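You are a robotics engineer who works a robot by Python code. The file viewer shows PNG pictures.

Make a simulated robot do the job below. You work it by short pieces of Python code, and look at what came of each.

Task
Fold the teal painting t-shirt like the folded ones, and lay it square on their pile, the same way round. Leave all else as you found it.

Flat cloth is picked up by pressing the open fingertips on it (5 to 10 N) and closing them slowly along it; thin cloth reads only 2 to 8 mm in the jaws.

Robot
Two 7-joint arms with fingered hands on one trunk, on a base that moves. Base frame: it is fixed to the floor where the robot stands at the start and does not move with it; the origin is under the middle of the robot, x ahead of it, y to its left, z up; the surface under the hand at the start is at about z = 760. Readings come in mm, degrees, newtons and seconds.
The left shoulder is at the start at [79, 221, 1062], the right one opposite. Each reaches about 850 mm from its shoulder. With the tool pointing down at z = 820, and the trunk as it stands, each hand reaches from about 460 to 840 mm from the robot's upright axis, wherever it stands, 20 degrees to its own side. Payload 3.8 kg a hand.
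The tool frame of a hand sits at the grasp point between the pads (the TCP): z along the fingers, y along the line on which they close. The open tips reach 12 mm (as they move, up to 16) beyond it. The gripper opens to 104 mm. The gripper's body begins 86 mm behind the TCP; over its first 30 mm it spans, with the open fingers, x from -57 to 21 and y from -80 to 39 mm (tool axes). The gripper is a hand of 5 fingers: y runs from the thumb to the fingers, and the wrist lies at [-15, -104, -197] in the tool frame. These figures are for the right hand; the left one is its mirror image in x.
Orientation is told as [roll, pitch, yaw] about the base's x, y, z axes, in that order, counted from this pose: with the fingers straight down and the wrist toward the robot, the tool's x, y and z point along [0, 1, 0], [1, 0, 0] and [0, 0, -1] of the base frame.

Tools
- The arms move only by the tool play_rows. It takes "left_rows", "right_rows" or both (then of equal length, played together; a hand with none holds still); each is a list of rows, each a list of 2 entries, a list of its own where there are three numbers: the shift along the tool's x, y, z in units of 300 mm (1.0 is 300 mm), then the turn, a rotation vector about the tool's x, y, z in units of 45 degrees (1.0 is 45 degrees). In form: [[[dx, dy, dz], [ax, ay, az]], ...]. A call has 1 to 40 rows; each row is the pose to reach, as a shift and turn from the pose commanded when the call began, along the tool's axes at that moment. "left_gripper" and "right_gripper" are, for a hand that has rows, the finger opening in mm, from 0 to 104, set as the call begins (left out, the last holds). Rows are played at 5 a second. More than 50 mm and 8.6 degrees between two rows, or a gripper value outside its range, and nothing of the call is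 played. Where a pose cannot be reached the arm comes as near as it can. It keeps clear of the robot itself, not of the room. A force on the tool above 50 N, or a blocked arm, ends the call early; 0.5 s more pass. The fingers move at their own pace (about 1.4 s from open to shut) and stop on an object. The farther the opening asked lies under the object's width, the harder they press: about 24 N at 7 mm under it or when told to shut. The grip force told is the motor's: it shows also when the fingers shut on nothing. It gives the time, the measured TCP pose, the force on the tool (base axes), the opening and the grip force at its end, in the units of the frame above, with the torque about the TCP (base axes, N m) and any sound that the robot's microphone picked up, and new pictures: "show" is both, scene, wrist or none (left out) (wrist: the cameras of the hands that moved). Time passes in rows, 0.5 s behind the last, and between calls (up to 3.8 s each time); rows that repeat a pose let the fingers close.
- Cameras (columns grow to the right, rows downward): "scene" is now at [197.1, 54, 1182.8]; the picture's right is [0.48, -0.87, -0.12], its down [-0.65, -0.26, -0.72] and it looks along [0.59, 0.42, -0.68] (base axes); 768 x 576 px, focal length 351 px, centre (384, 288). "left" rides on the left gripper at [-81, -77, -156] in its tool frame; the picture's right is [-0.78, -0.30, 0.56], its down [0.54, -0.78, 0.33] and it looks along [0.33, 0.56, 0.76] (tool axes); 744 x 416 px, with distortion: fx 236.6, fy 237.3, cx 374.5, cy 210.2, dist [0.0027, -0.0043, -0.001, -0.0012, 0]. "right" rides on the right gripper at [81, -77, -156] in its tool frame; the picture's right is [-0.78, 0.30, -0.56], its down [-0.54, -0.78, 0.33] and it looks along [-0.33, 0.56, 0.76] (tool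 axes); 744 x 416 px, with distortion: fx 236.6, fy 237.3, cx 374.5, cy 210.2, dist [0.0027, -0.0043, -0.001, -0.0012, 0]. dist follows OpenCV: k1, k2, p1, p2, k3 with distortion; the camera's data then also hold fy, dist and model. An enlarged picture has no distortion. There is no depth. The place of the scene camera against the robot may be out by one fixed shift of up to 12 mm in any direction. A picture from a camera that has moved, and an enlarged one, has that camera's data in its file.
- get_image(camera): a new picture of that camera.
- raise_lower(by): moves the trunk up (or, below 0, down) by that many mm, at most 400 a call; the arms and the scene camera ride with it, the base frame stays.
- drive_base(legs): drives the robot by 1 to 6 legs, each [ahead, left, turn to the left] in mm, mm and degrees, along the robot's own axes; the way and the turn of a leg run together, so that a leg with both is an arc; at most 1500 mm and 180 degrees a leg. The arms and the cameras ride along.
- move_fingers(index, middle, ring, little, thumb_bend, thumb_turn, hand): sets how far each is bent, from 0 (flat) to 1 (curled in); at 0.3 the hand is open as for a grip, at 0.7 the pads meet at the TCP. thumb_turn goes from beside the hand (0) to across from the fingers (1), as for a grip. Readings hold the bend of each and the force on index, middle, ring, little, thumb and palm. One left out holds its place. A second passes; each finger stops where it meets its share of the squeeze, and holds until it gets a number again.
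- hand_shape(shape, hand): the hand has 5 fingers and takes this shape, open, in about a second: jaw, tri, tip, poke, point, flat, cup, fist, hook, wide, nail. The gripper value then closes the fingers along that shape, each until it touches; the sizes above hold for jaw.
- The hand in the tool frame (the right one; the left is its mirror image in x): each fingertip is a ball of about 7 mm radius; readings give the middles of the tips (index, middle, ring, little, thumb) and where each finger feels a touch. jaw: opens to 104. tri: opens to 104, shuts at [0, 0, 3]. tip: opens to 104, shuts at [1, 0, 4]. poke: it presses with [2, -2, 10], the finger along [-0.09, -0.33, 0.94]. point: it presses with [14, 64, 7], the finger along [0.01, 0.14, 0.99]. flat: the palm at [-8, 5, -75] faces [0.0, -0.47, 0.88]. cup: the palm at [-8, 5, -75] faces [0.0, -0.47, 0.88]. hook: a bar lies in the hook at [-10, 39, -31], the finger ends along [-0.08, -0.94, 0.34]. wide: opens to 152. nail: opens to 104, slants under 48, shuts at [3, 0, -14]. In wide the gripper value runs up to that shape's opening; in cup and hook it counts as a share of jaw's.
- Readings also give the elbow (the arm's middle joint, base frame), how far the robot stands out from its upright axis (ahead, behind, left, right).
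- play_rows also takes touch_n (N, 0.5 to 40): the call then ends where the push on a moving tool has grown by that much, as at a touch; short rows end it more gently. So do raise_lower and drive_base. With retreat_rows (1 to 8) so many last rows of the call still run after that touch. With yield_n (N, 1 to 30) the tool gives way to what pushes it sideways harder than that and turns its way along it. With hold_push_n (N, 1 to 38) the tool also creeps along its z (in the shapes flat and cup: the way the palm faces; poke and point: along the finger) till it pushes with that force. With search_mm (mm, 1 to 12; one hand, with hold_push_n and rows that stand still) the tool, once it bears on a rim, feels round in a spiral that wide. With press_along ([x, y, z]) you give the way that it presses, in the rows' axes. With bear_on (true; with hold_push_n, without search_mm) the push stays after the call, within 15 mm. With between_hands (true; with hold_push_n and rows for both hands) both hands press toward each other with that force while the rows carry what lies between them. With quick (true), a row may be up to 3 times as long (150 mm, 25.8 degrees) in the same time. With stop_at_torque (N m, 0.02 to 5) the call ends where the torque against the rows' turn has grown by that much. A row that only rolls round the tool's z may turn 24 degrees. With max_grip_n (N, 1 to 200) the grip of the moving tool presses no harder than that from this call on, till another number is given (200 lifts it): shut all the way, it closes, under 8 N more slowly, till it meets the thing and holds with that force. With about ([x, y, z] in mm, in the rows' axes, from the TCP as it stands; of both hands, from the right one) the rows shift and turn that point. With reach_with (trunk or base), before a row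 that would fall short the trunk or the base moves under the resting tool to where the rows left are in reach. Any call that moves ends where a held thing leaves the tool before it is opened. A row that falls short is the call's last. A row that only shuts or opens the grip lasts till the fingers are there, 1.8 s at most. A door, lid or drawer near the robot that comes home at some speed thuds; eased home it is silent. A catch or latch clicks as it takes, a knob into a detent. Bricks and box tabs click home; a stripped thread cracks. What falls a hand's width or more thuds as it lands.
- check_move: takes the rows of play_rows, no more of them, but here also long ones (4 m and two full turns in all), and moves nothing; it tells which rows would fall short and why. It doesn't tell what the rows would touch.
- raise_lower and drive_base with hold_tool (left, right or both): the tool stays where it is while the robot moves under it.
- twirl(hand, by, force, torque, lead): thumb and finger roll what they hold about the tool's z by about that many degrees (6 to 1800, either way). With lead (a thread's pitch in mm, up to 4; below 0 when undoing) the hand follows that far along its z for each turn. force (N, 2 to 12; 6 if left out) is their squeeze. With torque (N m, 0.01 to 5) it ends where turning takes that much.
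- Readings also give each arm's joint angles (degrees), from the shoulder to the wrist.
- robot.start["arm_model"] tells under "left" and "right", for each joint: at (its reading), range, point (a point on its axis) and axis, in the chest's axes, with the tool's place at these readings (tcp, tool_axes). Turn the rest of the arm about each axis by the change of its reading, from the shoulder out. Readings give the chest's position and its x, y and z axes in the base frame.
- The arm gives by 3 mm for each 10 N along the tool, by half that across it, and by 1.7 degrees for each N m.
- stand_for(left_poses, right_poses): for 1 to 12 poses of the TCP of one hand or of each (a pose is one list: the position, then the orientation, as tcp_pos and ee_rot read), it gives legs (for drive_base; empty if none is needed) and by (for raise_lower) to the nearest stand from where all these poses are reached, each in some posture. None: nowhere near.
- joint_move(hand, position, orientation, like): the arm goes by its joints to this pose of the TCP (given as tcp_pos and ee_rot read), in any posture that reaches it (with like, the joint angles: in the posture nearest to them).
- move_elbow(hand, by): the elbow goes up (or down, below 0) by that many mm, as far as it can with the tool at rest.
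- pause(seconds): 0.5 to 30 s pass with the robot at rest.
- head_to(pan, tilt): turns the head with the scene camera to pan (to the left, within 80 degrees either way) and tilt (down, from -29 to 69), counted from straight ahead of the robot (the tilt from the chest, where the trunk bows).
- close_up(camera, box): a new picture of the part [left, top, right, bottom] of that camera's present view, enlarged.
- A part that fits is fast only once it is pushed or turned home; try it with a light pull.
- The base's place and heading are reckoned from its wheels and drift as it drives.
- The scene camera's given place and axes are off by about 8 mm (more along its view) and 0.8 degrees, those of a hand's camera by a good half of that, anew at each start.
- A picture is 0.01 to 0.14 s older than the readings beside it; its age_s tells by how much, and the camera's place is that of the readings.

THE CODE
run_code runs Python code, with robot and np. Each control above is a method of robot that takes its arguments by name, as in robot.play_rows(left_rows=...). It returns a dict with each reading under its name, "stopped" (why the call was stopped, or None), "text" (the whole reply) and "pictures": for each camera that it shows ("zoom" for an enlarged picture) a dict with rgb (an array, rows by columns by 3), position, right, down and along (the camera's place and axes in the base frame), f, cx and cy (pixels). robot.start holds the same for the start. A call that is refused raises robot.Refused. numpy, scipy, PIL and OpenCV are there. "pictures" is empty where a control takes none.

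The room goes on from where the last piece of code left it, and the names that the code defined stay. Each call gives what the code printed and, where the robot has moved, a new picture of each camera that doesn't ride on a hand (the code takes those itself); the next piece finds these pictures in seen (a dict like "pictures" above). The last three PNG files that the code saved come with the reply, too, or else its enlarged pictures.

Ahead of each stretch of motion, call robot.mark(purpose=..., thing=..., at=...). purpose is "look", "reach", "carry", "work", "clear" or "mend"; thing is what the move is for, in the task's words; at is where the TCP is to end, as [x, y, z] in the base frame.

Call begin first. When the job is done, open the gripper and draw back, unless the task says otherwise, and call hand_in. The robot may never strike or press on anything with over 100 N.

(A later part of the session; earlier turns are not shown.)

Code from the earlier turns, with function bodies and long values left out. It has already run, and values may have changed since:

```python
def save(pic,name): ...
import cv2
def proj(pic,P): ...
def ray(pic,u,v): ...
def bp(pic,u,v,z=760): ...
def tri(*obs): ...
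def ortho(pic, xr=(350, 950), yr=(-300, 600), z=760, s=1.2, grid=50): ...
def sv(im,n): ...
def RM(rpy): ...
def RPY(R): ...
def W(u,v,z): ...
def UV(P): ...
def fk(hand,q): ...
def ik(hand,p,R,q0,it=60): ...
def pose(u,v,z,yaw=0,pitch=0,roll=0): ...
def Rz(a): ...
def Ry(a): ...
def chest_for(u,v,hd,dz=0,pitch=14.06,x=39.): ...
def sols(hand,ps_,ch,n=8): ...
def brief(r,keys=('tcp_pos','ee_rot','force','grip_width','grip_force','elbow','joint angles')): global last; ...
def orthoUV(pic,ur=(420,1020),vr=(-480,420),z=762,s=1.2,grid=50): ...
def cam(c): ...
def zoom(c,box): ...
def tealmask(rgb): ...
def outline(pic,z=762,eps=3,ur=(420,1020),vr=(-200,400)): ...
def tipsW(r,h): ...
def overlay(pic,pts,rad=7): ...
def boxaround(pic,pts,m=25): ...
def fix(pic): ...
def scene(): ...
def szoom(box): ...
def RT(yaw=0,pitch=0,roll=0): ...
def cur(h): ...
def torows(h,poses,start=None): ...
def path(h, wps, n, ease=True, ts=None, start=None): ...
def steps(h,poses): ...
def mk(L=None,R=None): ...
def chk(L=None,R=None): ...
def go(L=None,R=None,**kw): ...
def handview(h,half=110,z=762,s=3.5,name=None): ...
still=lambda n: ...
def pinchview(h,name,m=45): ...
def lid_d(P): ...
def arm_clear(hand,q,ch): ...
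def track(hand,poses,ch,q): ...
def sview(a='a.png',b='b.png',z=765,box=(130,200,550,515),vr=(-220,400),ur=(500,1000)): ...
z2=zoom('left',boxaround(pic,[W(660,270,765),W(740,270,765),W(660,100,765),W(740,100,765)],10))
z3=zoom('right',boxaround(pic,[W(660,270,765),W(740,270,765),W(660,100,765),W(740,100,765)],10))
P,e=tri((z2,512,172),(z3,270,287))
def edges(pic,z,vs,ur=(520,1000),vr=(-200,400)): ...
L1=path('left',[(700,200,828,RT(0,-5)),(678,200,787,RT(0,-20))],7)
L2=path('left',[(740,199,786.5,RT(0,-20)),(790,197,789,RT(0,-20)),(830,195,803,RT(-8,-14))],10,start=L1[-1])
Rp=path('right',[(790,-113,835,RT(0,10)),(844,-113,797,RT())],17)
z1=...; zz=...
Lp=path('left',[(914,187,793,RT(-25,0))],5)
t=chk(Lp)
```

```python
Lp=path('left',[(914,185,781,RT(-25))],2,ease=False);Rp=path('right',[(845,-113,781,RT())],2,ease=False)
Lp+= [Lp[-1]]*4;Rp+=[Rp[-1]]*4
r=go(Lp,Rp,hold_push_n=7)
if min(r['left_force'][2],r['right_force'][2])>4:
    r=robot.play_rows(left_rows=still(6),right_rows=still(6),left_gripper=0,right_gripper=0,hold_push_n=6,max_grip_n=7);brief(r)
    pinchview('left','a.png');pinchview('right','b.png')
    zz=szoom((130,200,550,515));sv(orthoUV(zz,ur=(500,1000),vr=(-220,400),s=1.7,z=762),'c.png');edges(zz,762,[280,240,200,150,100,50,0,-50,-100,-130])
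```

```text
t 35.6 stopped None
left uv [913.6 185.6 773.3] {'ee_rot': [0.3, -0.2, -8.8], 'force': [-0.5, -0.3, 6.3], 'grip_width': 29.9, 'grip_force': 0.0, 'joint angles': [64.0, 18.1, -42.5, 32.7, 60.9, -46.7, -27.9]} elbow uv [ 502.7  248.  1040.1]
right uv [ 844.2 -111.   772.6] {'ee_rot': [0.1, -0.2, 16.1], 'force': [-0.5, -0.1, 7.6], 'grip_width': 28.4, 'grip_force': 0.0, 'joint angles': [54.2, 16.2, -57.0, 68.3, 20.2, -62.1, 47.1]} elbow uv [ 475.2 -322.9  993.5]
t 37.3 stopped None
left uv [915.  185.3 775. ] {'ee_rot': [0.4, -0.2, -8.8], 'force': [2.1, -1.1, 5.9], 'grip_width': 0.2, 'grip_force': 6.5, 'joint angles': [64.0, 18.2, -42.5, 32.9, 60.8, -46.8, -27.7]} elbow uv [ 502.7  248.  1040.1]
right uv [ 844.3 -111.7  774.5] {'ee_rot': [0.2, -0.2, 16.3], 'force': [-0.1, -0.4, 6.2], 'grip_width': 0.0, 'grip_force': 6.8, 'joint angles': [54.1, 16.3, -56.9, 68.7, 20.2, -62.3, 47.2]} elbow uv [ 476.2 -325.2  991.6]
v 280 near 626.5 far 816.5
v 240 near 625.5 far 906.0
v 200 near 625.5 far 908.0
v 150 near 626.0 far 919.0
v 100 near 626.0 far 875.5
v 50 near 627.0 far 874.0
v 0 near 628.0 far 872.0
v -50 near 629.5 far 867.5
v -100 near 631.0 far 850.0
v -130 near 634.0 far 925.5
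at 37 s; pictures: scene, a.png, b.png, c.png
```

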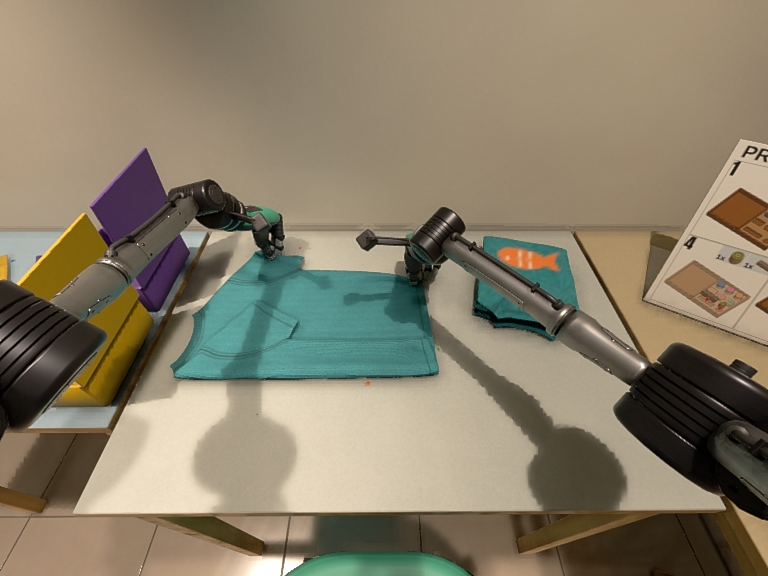

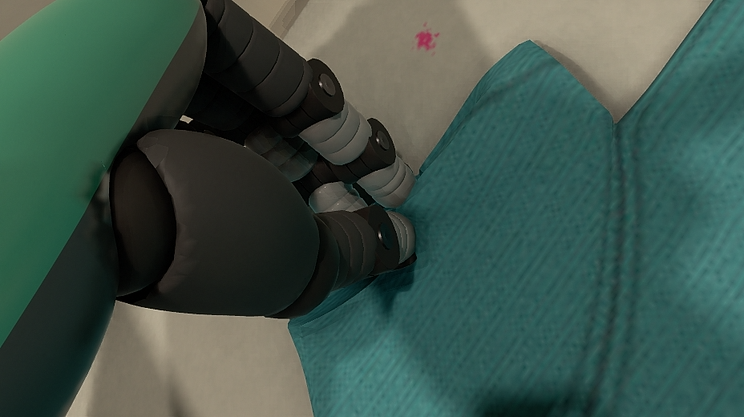

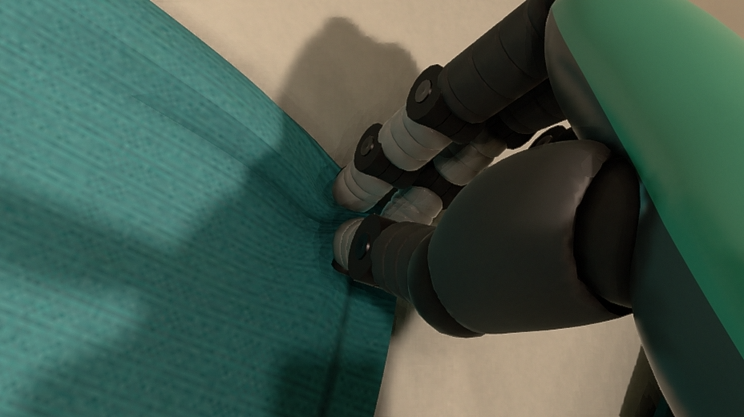

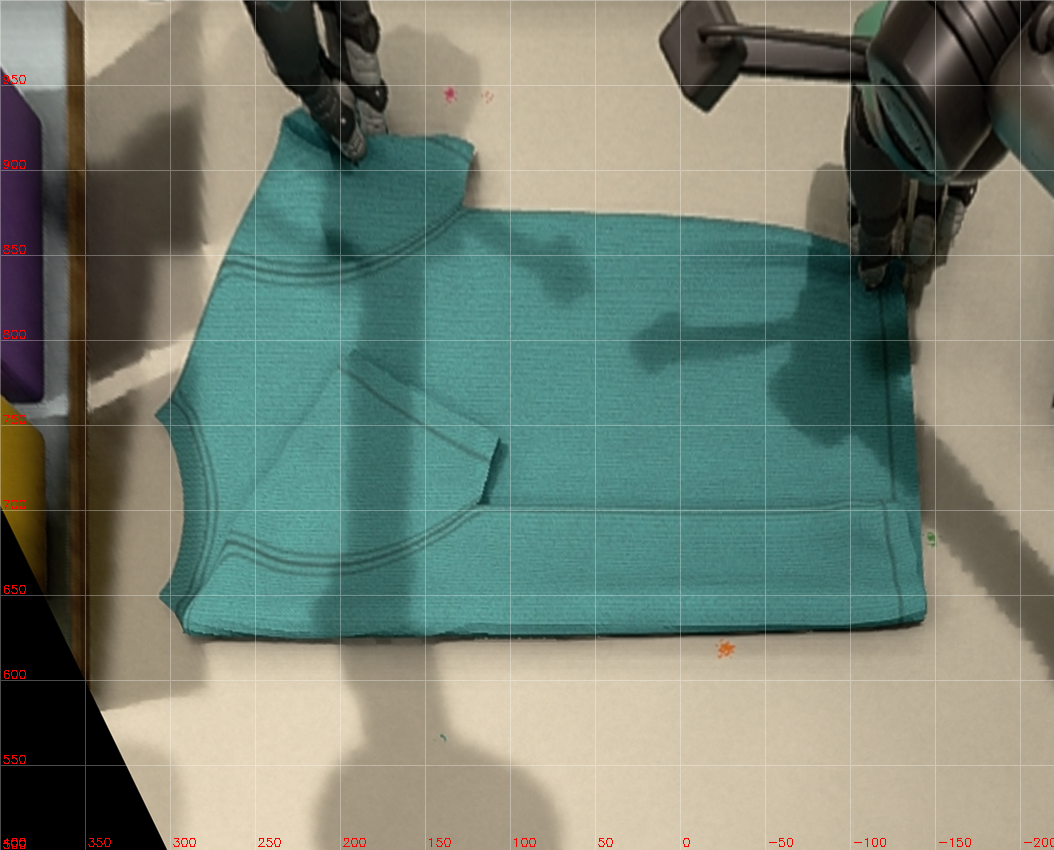

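```python
robot.mark(purpose='work',thing='teal t-shirt, fold far side in',at=list(W(692,181,797)))
def RTy(yaw,pitch): return RT(yaw,pitch)
ts=[0,0.09,0.28,0.5,0.75,1]
Lp=path('left',[(906,185,799,RT(-24,-1)),(865,184,848,RT(-17,-9)),(803,183,880,RT(-5,-20)),(742,182,852,RT(6,-31)),(693,181,799,RT(15,-40))],18,ts=ts)
Rp=path('right',[(841,-112,784,RT(0,-2)),(828,-112,800,RT(0,-10)),(808,-113,812,RT(0,-20)),(790,-113,806,RT(0,-31)),(780,-113,795,RT(0,-40))],18,ts=ts)
t=chk(Lp,Rp)
ch=(np.array(last['chest position']),np.array(last['chest axes']).T)
o,q=track('left',Lp,ch,last['left_joint angles']);print([x[2] for x in o],o[-1])
if 'every row' in t and min(x[2] for x in o)>10:
    r=go(Lp,Rp,left_gripper=0,right_gripper=0,max_grip_n=15)
    zz=sview(z=764);edges(zz,764,[280,240,200,150,100,50,0,-50,-100,-130]);save(cam('left'),'c.png')
```

```text
L steps (np.float64(23.0), np.float64(5.3))
R steps (np.float64(7.8), np.float64(3.2))
every row is in reach
left fingertips at the last pose, as now bent (base frame): [[623.0, 366.0, 795.0], [613.0, 380.0, 794.0], [600.0, 390.0, 796.0], [586.0, 401.0, 806.0], [610.0, 366.0, 787.0]]
right fingertips at the last pose, as now bent (base frame): [[786.0, 117.0, 791.0], [789.0, 99.0, 790.0], [789.0, 82.0, 791.0], [787.0, 65.0, 802.0], [776.0, 107.0, 782.0]]
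[43, 36, 31, 18, 9, 6, 9, 19, 33, 50, 70, 92, 112, 131, 148, 161, 172, 180] (0, 0, 180, array([223., 330., 927.]), [-6.0, 35.0, -29.0, 116.0, -53.0, -53.0, 84.0])
at 37 s; pictures: scene
```

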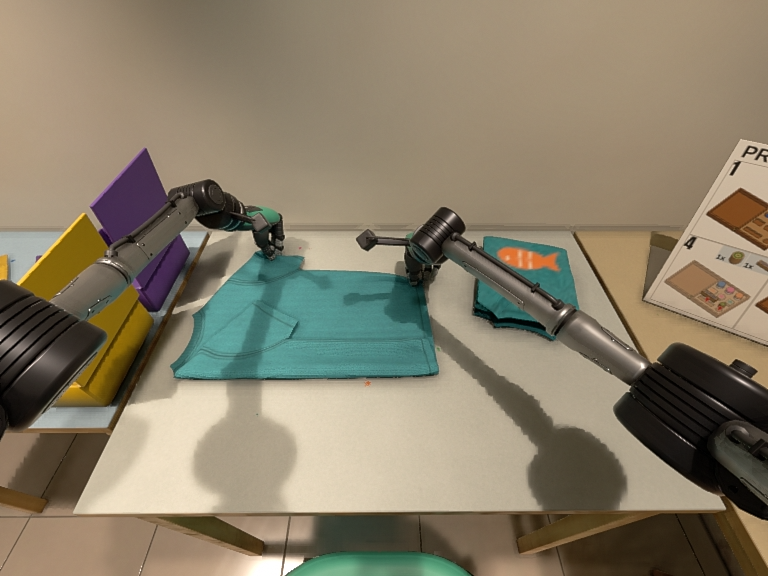

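```python
Lp=path('left',[(906,185,799,RT(-14,-1)),(865,184,848,RT(2,-9)),(803,183,880,RT(12,-20)),(742,182,852,RT(15,-31)),(693,181,799,RT(15,-40))],18,ts=ts)
t=chk(Lp,Rp)
o,q=track('left',Lp,ch,last['left_joint angles']);print([x[2] for x in o],o[-1])
if 'every row' in t and min(x[2] for x in o)>20:
    r=go(Lp,Rp,left_gripper=0,right_gripper=0,max_grip_n=15)
    zz=sview(z=764);edges(zz,764,[280,240,200,150,100,50,0,-50,-100,-130]);save(cam('left'),'c.png')
```

```text
L steps (np.float64(23.0), np.float64(5.7))
R steps (np.float64(7.8), np.float64(3.2))
every row is in reach
left fingertips at the last pose, as now bent (base frame): [[623.0, 366.0, 795.0], [613.0, 380.0, 794.0], [600.0, 390.0, 796.0], [586.0, 401.0, 806.0], [610.0, 366.0, 787.0]]
right fingertips at the last pose, as now bent (base frame): [[786.0, 117.0, 791.0], [789.0, 99.0, 790.0], [789.0, 82.0, 791.0], [787.0, 65.0, 802.0], [776.0, 107.0, 782.0]]
[40, 34, 32, 25, 22, 25, 32, 42, 54, 66, 81, 96, 109, 122, 133, 143, 151, 157] (0, 0, 157, array([283., 384., 970.]), [10.0, 50.0, -50.0, 116.0, -47.0, -66.0, 96.0])
t 41.4 stopped None
left uv [690.9 180.  797. ] {'ee_rot': [0.2, -39.4, 31.2], 'force': [0.7, 0.3, -0.1], 'grip_width': 0.2, 'grip_force': 15.3, 'joint angles': [7.8, 48.7, -47.1, 117.0, -47.3, -64.9, 95.0]} elbow uv [276.2 379.5 965.4]
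right uv [ 781.1 -113.8  791.3] {'ee_rot': [0.2, -39.7, 15.9], 'force': [0.2, 0.2, 0.2], 'grip_width': 0.0, 'grip_force': 14.3, 'joint angles': [31.2, 29.1, -62.2, 96.0, -42.8, -55.4, 88.8]} elbow uv [ 379.9 -386.   933. ]
v 280 near 624.5 far 794.5
v 240 near 705.5 far 802.5
v 200 near 644.0 far 803.0
v 150 near 625.0 far 803.5
v 100 near 625.0 far 804.5
v 50 near 626.0 far 807.0
v 0 near 627.5 far 809.0
v -50 near 629.0 far 811.0
v -100 near 630.0 far 815.5
v -130 near 813.0 far 862.5
at 41 s; pictures: scene, a.png, b.png, c.png
```

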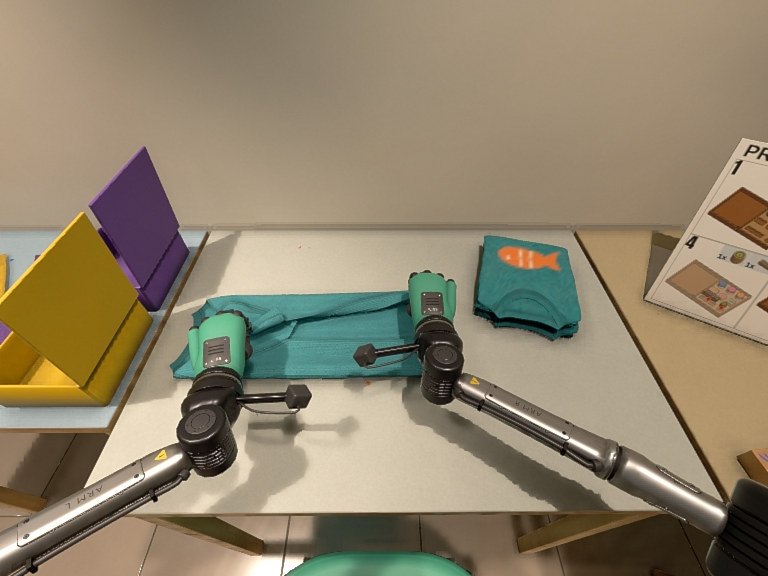

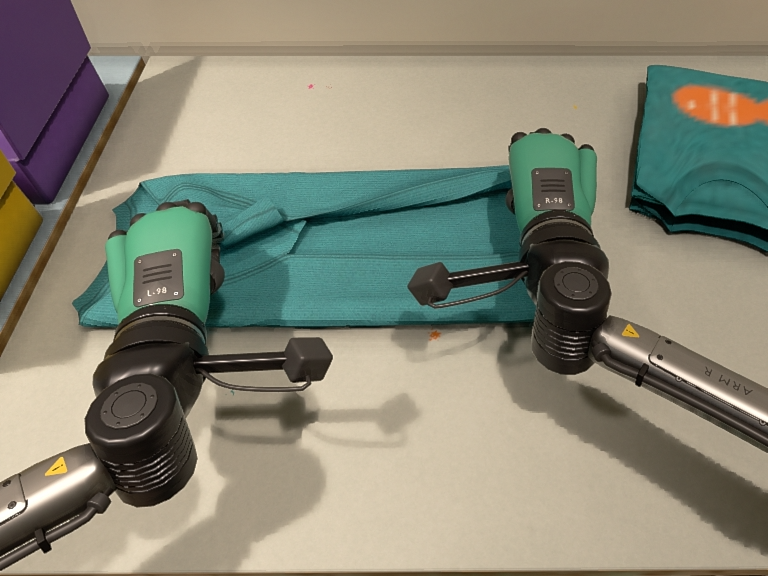

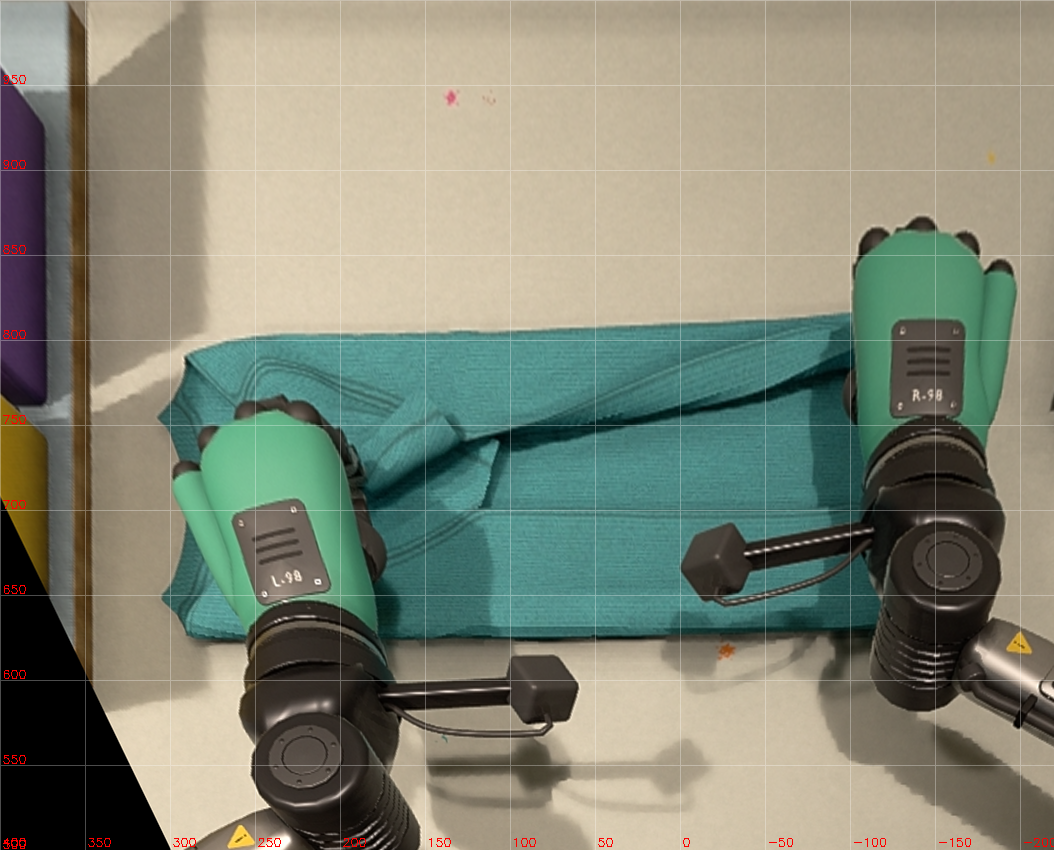

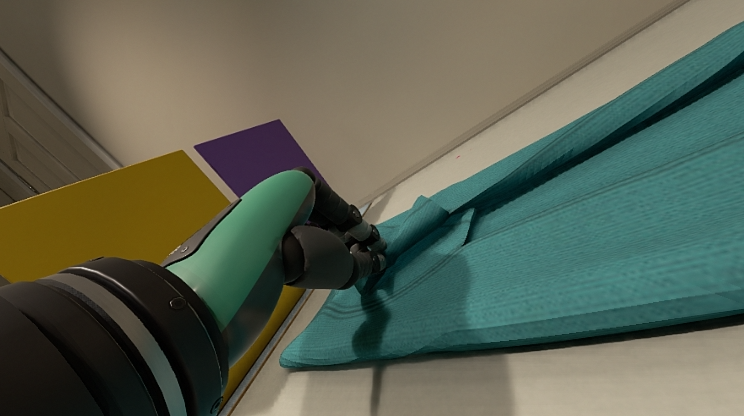

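```python
robot.mark(purpose='clear',thing='teal t-shirt, far side',at=list(W(680,180,822)))
Lp=path('left',[(684,178,802,RT(15,-32)),(680,178,822,RT(15,-5))],7,ts=[0,0.4,1])
Rp=path('right',[(773,-113,799,RT(0,-34)),(730,-105,845,RT(15,-12))],7,ts=[0,0.35,1])
t=chk(Lp,Rp)
if 'every row' in t:
    r=go(Lp,Rp,left_gripper=40,right_gripper=40)
    zz=sview(z=766);pinchview('left','c.png',m=70)
```

```text
L steps (np.float64(5.7), np.float64(7.6))
R steps (np.float64(17.3), np.float64(7.3))
every row is in reach
left fingertips at the last pose, as now bent (base frame): [[611.0, 361.0, 816.0], [602.0, 374.0, 817.0], [590.0, 386.0, 821.0], [582.0, 400.0, 833.0], [597.0, 360.0, 816.0]]
right fingertips at the last pose, as now bent (base frame): [[731.0, 112.0, 842.0], [739.0, 97.0, 841.0], [744.0, 79.0, 845.0], [752.0, 66.0, 857.0], [724.0, 99.0, 839.0]]
t 43.5 stopped None
left uv [679.9 181.1 819. ] {'ee_rot': [0.1, -5.0, 30.9], 'force': [0.4, 0.5, 0.5], 'grip_width': 39.6, 'grip_force': 0.0, 'joint angles': [21.6, 52.1, -38.1, 123.0, 11.9, -77.1, 65.7]} elbow uv [324.7 394.8 996. ]
right uv [ 729.1 -105.   844.4] {'ee_rot': [-0.2, -11.9, 31.2], 'force': [1.0, -0.8, 0.0], 'grip_width': 40.4, 'grip_force': 0.0, 'joint angles': [44.0, 39.2, -59.3, 113.3, 15.2, -64.2, 51.7]} elbow uv [ 412.2 -430.6  991.5]
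at 44 s; pictures: scene, a.png, b.png, c.png
```

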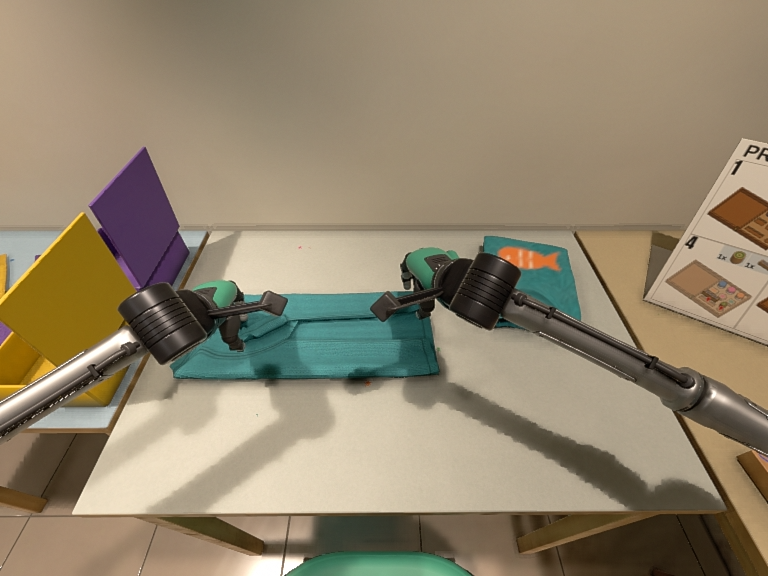

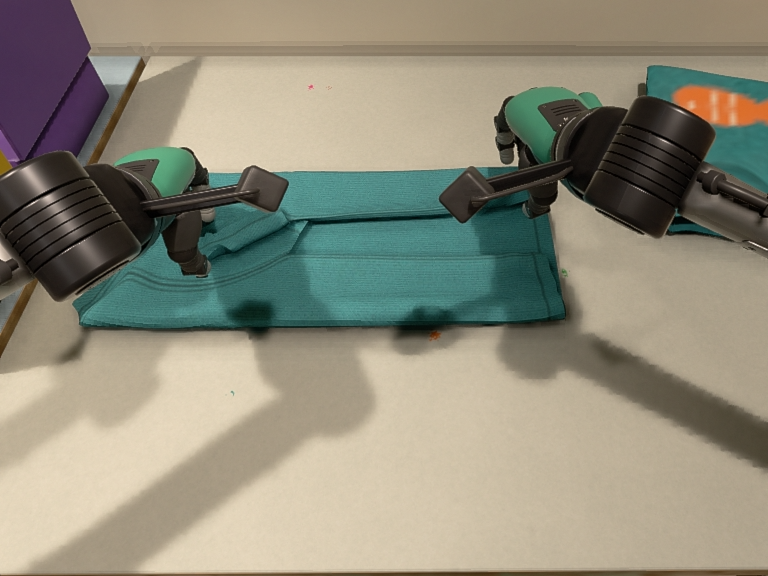

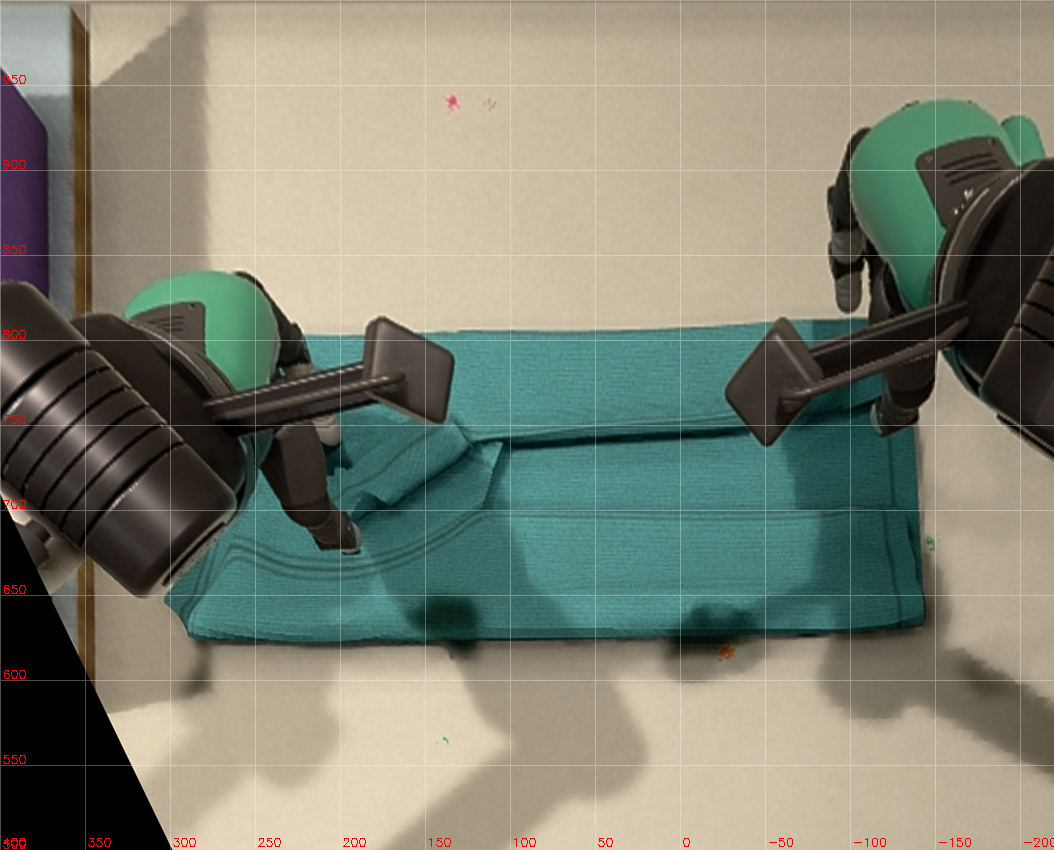

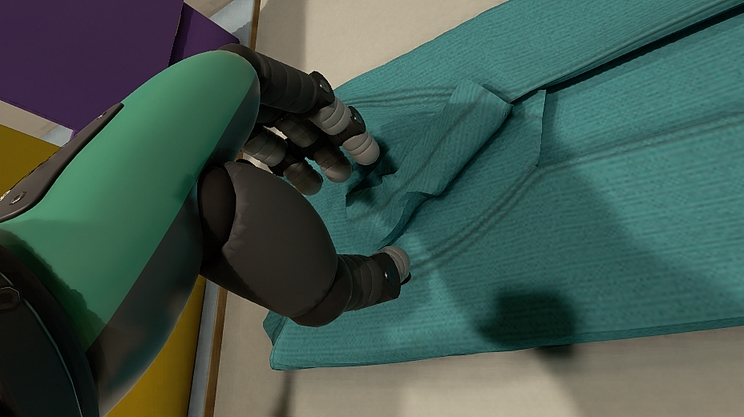

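```python
zl=handview('left',z=772,name='a.png');zr_=handview('right',z=768,name='b.png');pinchview('right','c.png',m=80)
print(last['left_fingertips'])
```

```text
[[-5.7, 26.6, 3.8], [11.2, 27.3, 4.2], [27.5, 28.1, 0.3], [42.7, 29.1, -12.3], [0.6, -28.0, 2.6]]
at 44 s; pictures: a.png, b.png, c.png
```

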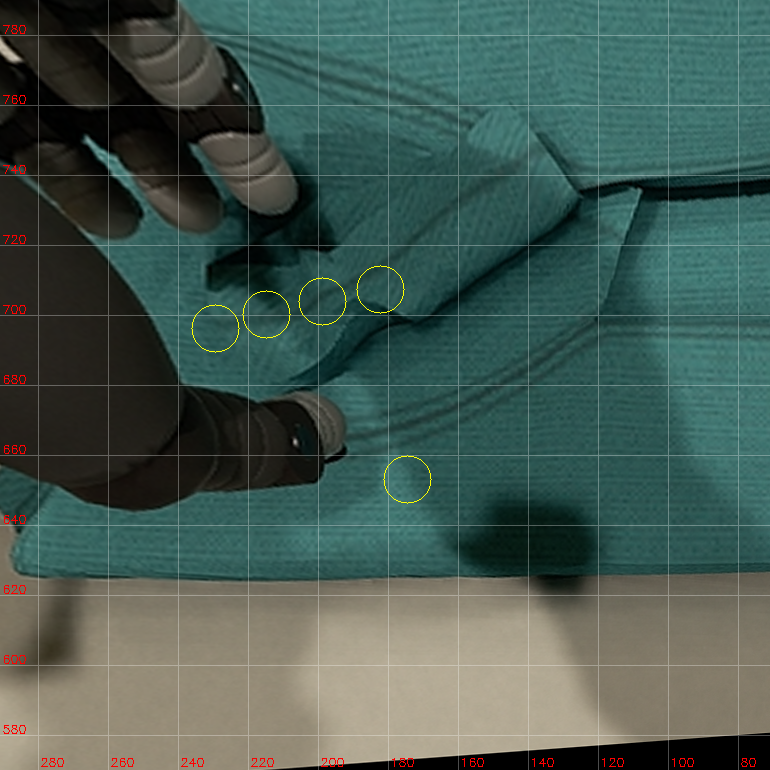

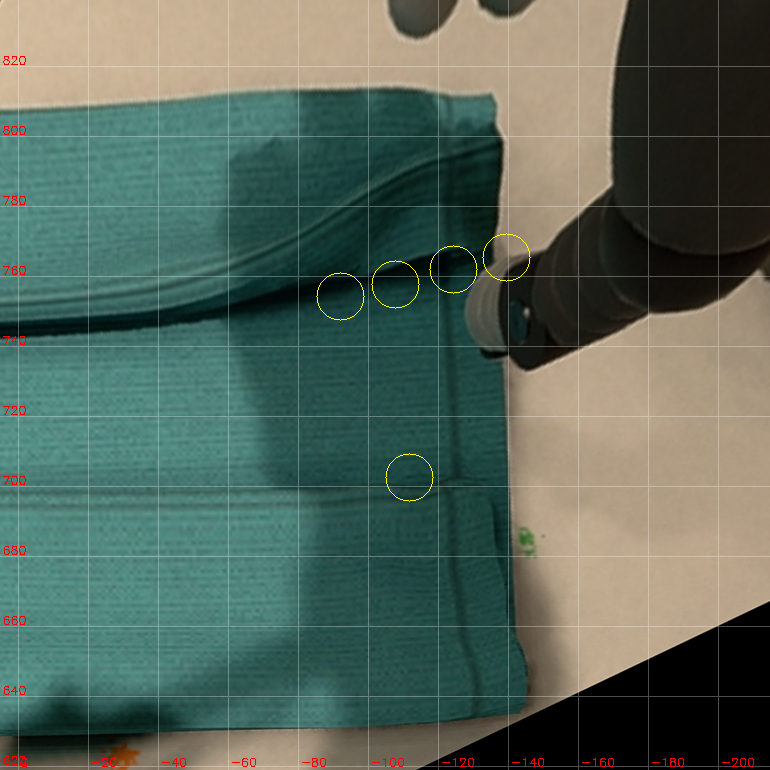

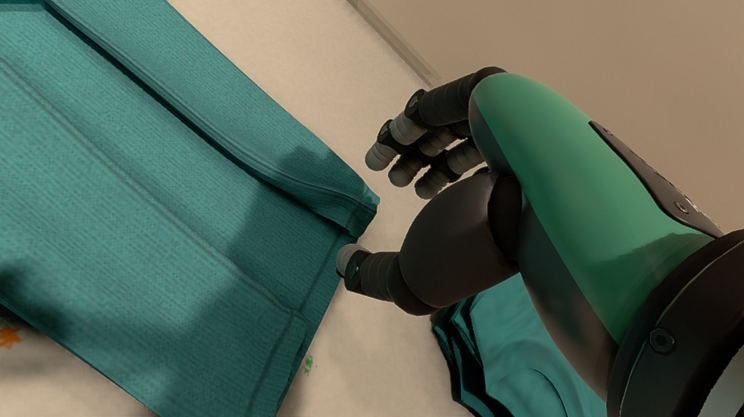

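```python
robot.mark(purpose='work',thing='teal t-shirt, smooth far cuff and hem corner',at=list(W(610,135,825)))
L1=path('left',[(718,183,815,RT(26,10)),(727,183,789.5,RT(30,15))],7)
L2=path('left',[(680,165,789,RT(30,15)),(638,148,790,RT(30,15)),(605,138,825,RT(25,8))],10,start=L1[-1])
R1=path('right',[(785,-113,822,RT(3,10)),(795,-113,792,RT(0,15))],7)
R2=path('right',[(755,-112,790,RT(0,15)),(712,-110,790,RT(0,15)),(688,-95,828,RT(15,8))],10,start=R1[-1])
Lp=L1+L2;Rp=R1+R2
t=chk(Lp,Rp)
o,q=track('left',Lp,ch,last['left_joint angles']);print([x[2] for x in o])
if 'every row' in t and min(x[2] for x in o)>20:
    r=go(Lp,Rp)
    zz=sview(z=766);zl=orthoUV(cam('left'),ur=(580,850),vr=(20,340),z=768,s=3,grid=20);sv(zl,'c.png')
```

```text
L steps (np.float64(18.9), np.float64(4.5))
R steps (np.float64(22.4), np.float64(5.5))
every row is in reach
left fingertips at the last pose, as now bent (base frame): [[567.0, 313.0, 819.0], [556.0, 326.0, 819.0], [547.0, 339.0, 822.0], [538.0, 352.0, 834.0], [523.0, 281.0, 827.0]]
right fingertips at the last pose, as now bent (base frame): [[707.0, 119.0, 821.0], [716.0, 105.0, 821.0], [725.0, 91.0, 825.0], [736.0, 80.0, 837.0], [663.0, 86.0, 830.0]]
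[85, 77, 69, 62, 57, 55, 55, 58, 64, 70, 78, 87, 96, 104, 112, 119, 124]
t 47.5 stopped None
left uv [605.1 134.4 826. ] {'ee_rot': [-0.4, 7.9, 41.6], 'force': [0.6, -0.7, 0.9], 'grip_width': 39.7, 'grip_force': 0.1, 'joint angles': [21.4, 45.7, -39.1, 130.7, 17.4, -98.7, 75.1]} elbow uv [330.  369.3 971.3]
right uv [689.  -95.1 828.6] {'ee_rot': [0.3, 8.0, 31.4], 'force': [0.6, -0.8, -0.2], 'grip_width': 40.1, 'grip_force': 0.0, 'joint angles': [48.6, 32.9, -59.1, 108.2, 32.5, -80.4, 45.3]} elbow uv [ 440.3 -404.1  990.3]
at 48 s; pictures: scene, a.png, b.png, c.png
```

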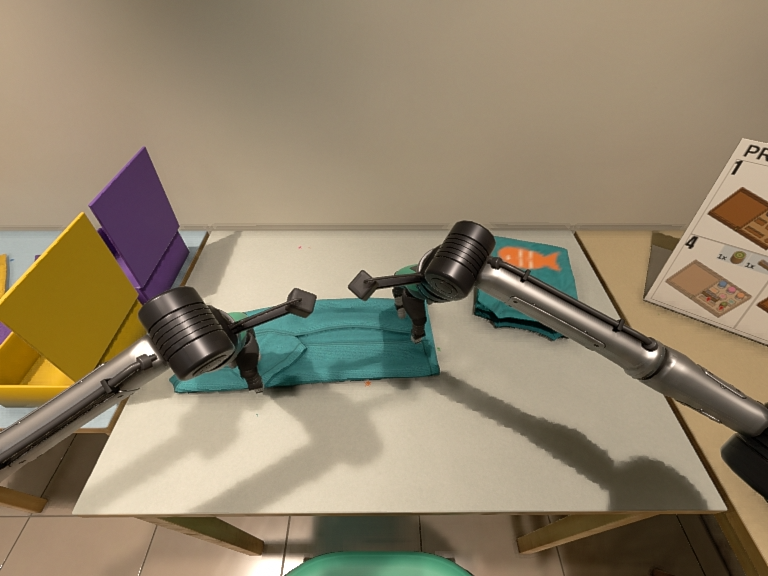

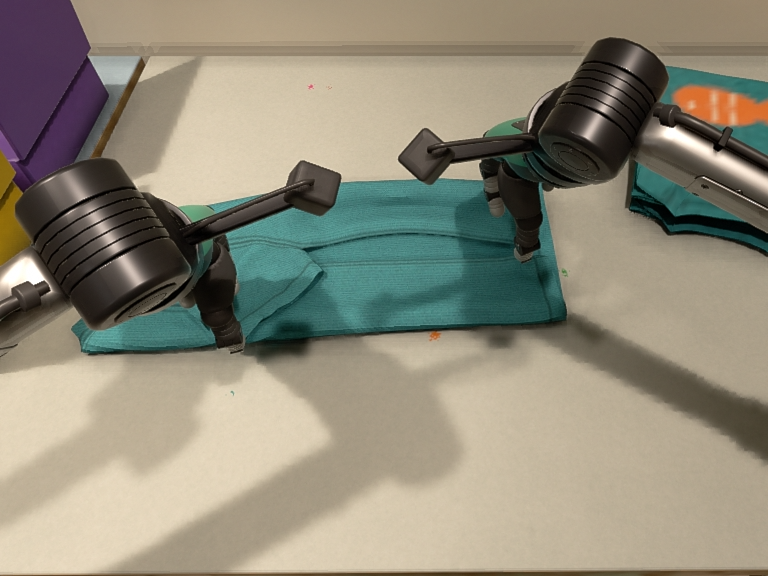

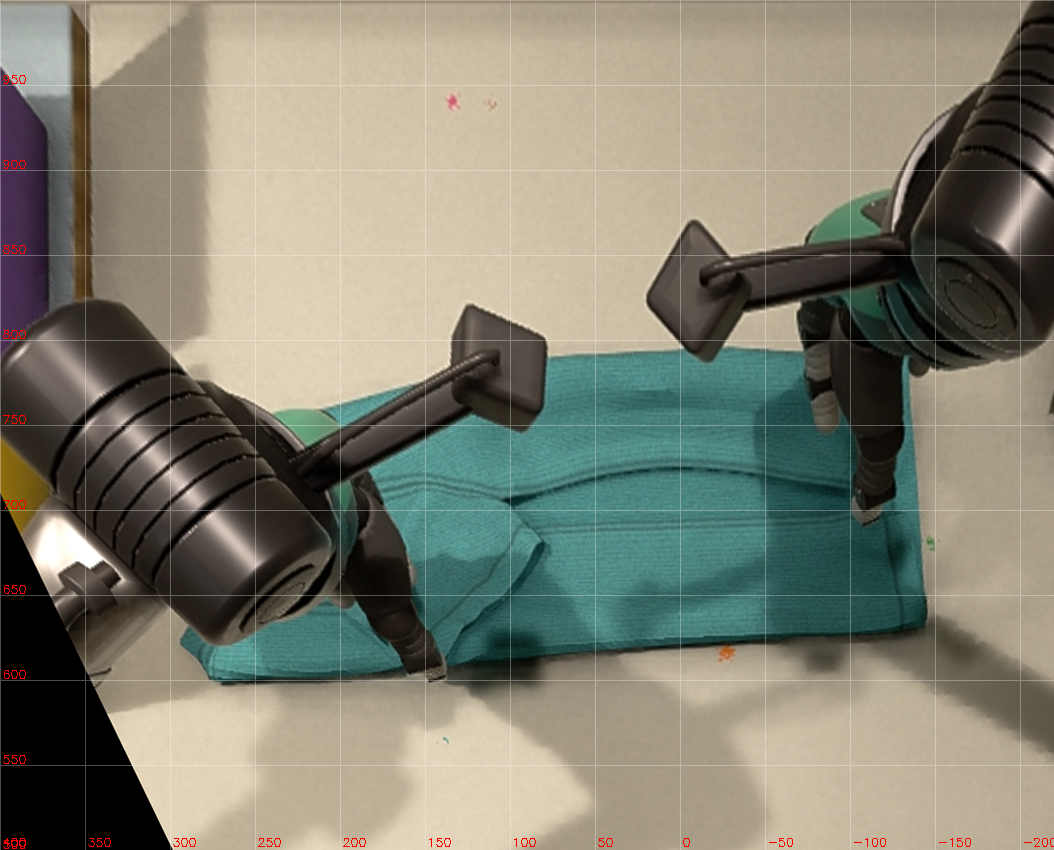

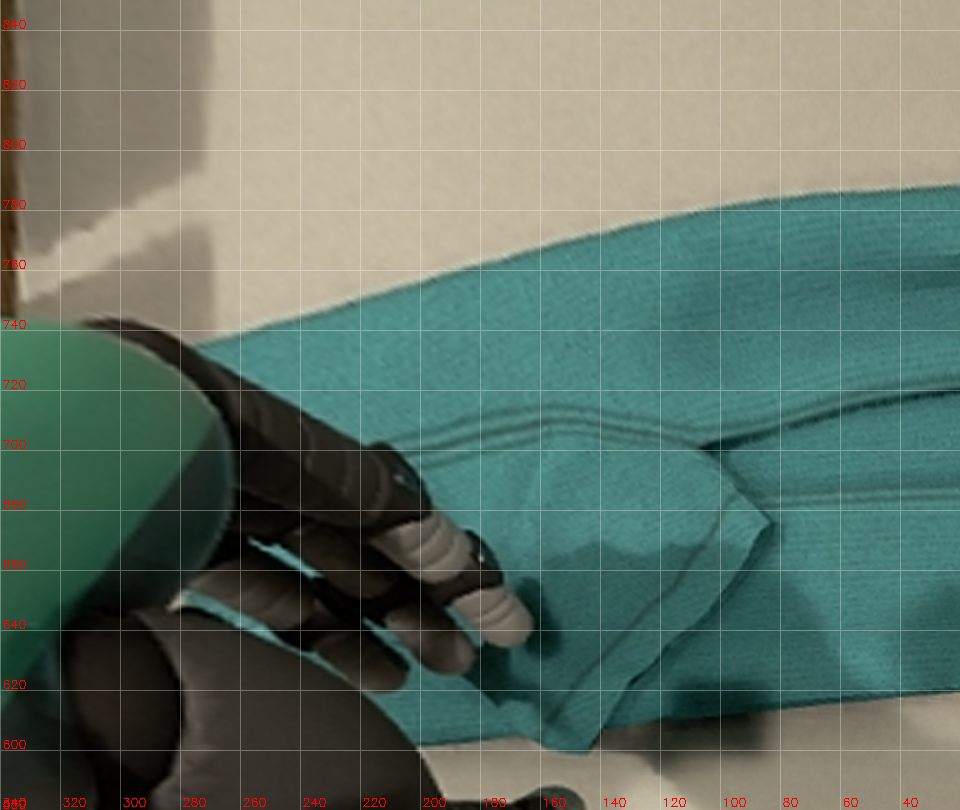

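```python
pL=cam('left');pR=cam('right')
sv(orthoUV(pL,ur=(560,850),vr=(-170,340),z=765,s=2.2,grid=20),'a.png');sv(orthoUV(pR,ur=(560,850),vr=(-170,340),z=765,s=2.2,grid=20),'b.png')
zR=zoom('right',boxaround(pR,[W(590,320,765),W(800,320,765),W(590,60,765),W(800,60,765)],5));save(zR,'c.png')
```

```text
at 48 s; pictures: a.png, b.png, c.png
```

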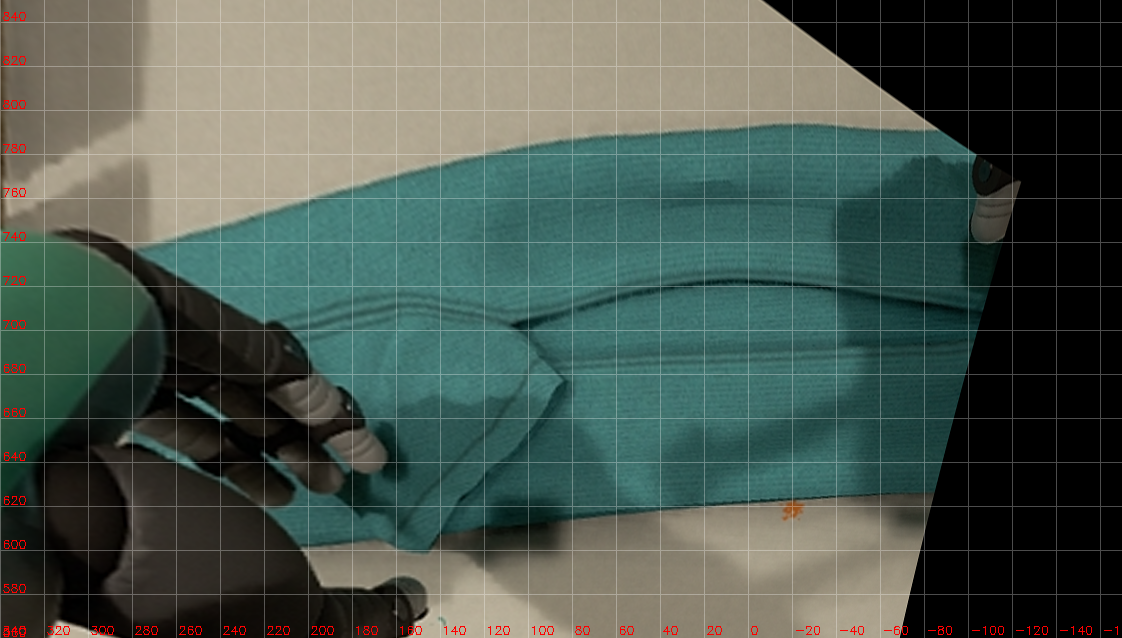

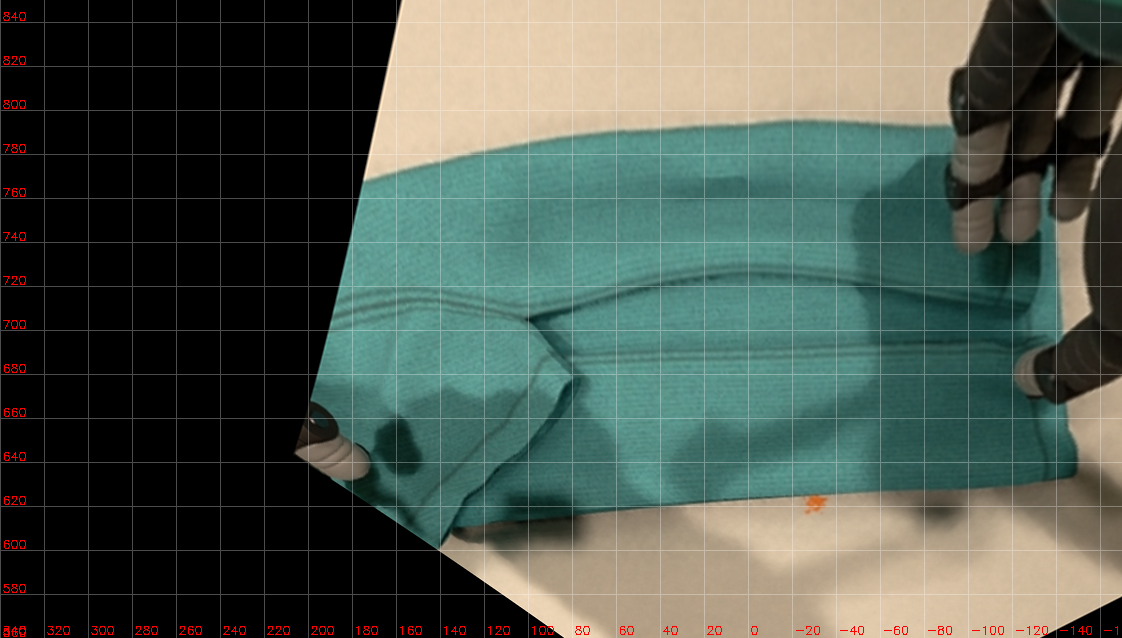

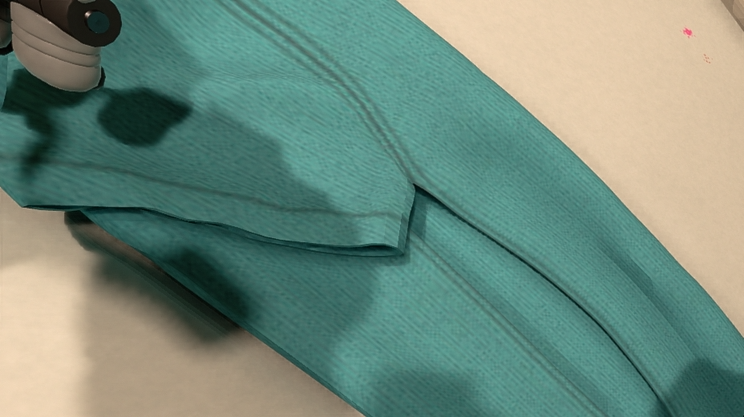

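```python
robot.mark(purpose='mend',thing='teal t-shirt, far flap pulled too far in',at=list(W(657,225,778)))
Lp=path('left',[(640,195,822,RT(22,2)),(657,228,802,RT(22,0))],6)
Rp=path('right',[(704,-98,802,RT(4,0))],6)
t=chk(Lp,Rp)
o,q=track('left',Lp,ch,last['left_joint angles']);print([x[2] for x in o])
if 'every row' in t and min(x[2] for x in o)>20:
    r=go(Lp,Rp,left_gripper=44,right_gripper=52)
    zl=handview('left',z=766,name='a.png');zr_=handview('right',z=766,name='b.png');pinchview('left','c.png',m=80)
```

```text
L steps (np.float64(22.4), np.float64(2.2))
R steps (np.float64(6.2), np.float64(2.8))
every row is in reach
left fingertips at the last pose, as now bent (base frame): [[593.0, 416.0, 799.0], [583.0, 430.0, 799.0], [574.0, 443.0, 803.0], [565.0, 456.0, 815.0], [546.0, 387.0, 800.0]]
right fingertips at the last pose, as now bent (base frame): [[726.0, 117.0, 798.0], [732.0, 101.0, 798.0], [738.0, 85.0, 802.0], [745.0, 72.0, 815.0], [676.0, 92.0, 799.0]]
[120, 111, 100, 90, 79, 73]
t 49.1 stopped None
left uv [659.1 227.6 802.7] {'ee_rot': [0.1, -0.2, 37.7], 'force': [-0.2, 0.1, 0.7], 'grip_width': 43.9, 'grip_force': 0.1, 'joint angles': [15.5, 57.8, -32.4, 122.8, 17.6, -76.6, 69.3]} elbow uv [ 302.5  416.8 1009.2]
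right uv [702.6 -97.7 802.2] {'ee_rot': [-0.4, -0.1, 20.4], 'force': [0.4, 0.6, -0.4], 'grip_width': 50.7, 'grip_force': 0.0, 'joint angles': [44.5, 32.2, -62.3, 107.9, 16.5, -77.7, 59.4]} elbow uv [ 425.7 -400.5  979.1]
at 49 s; pictures: scene, a.png, b.png, c.png
```

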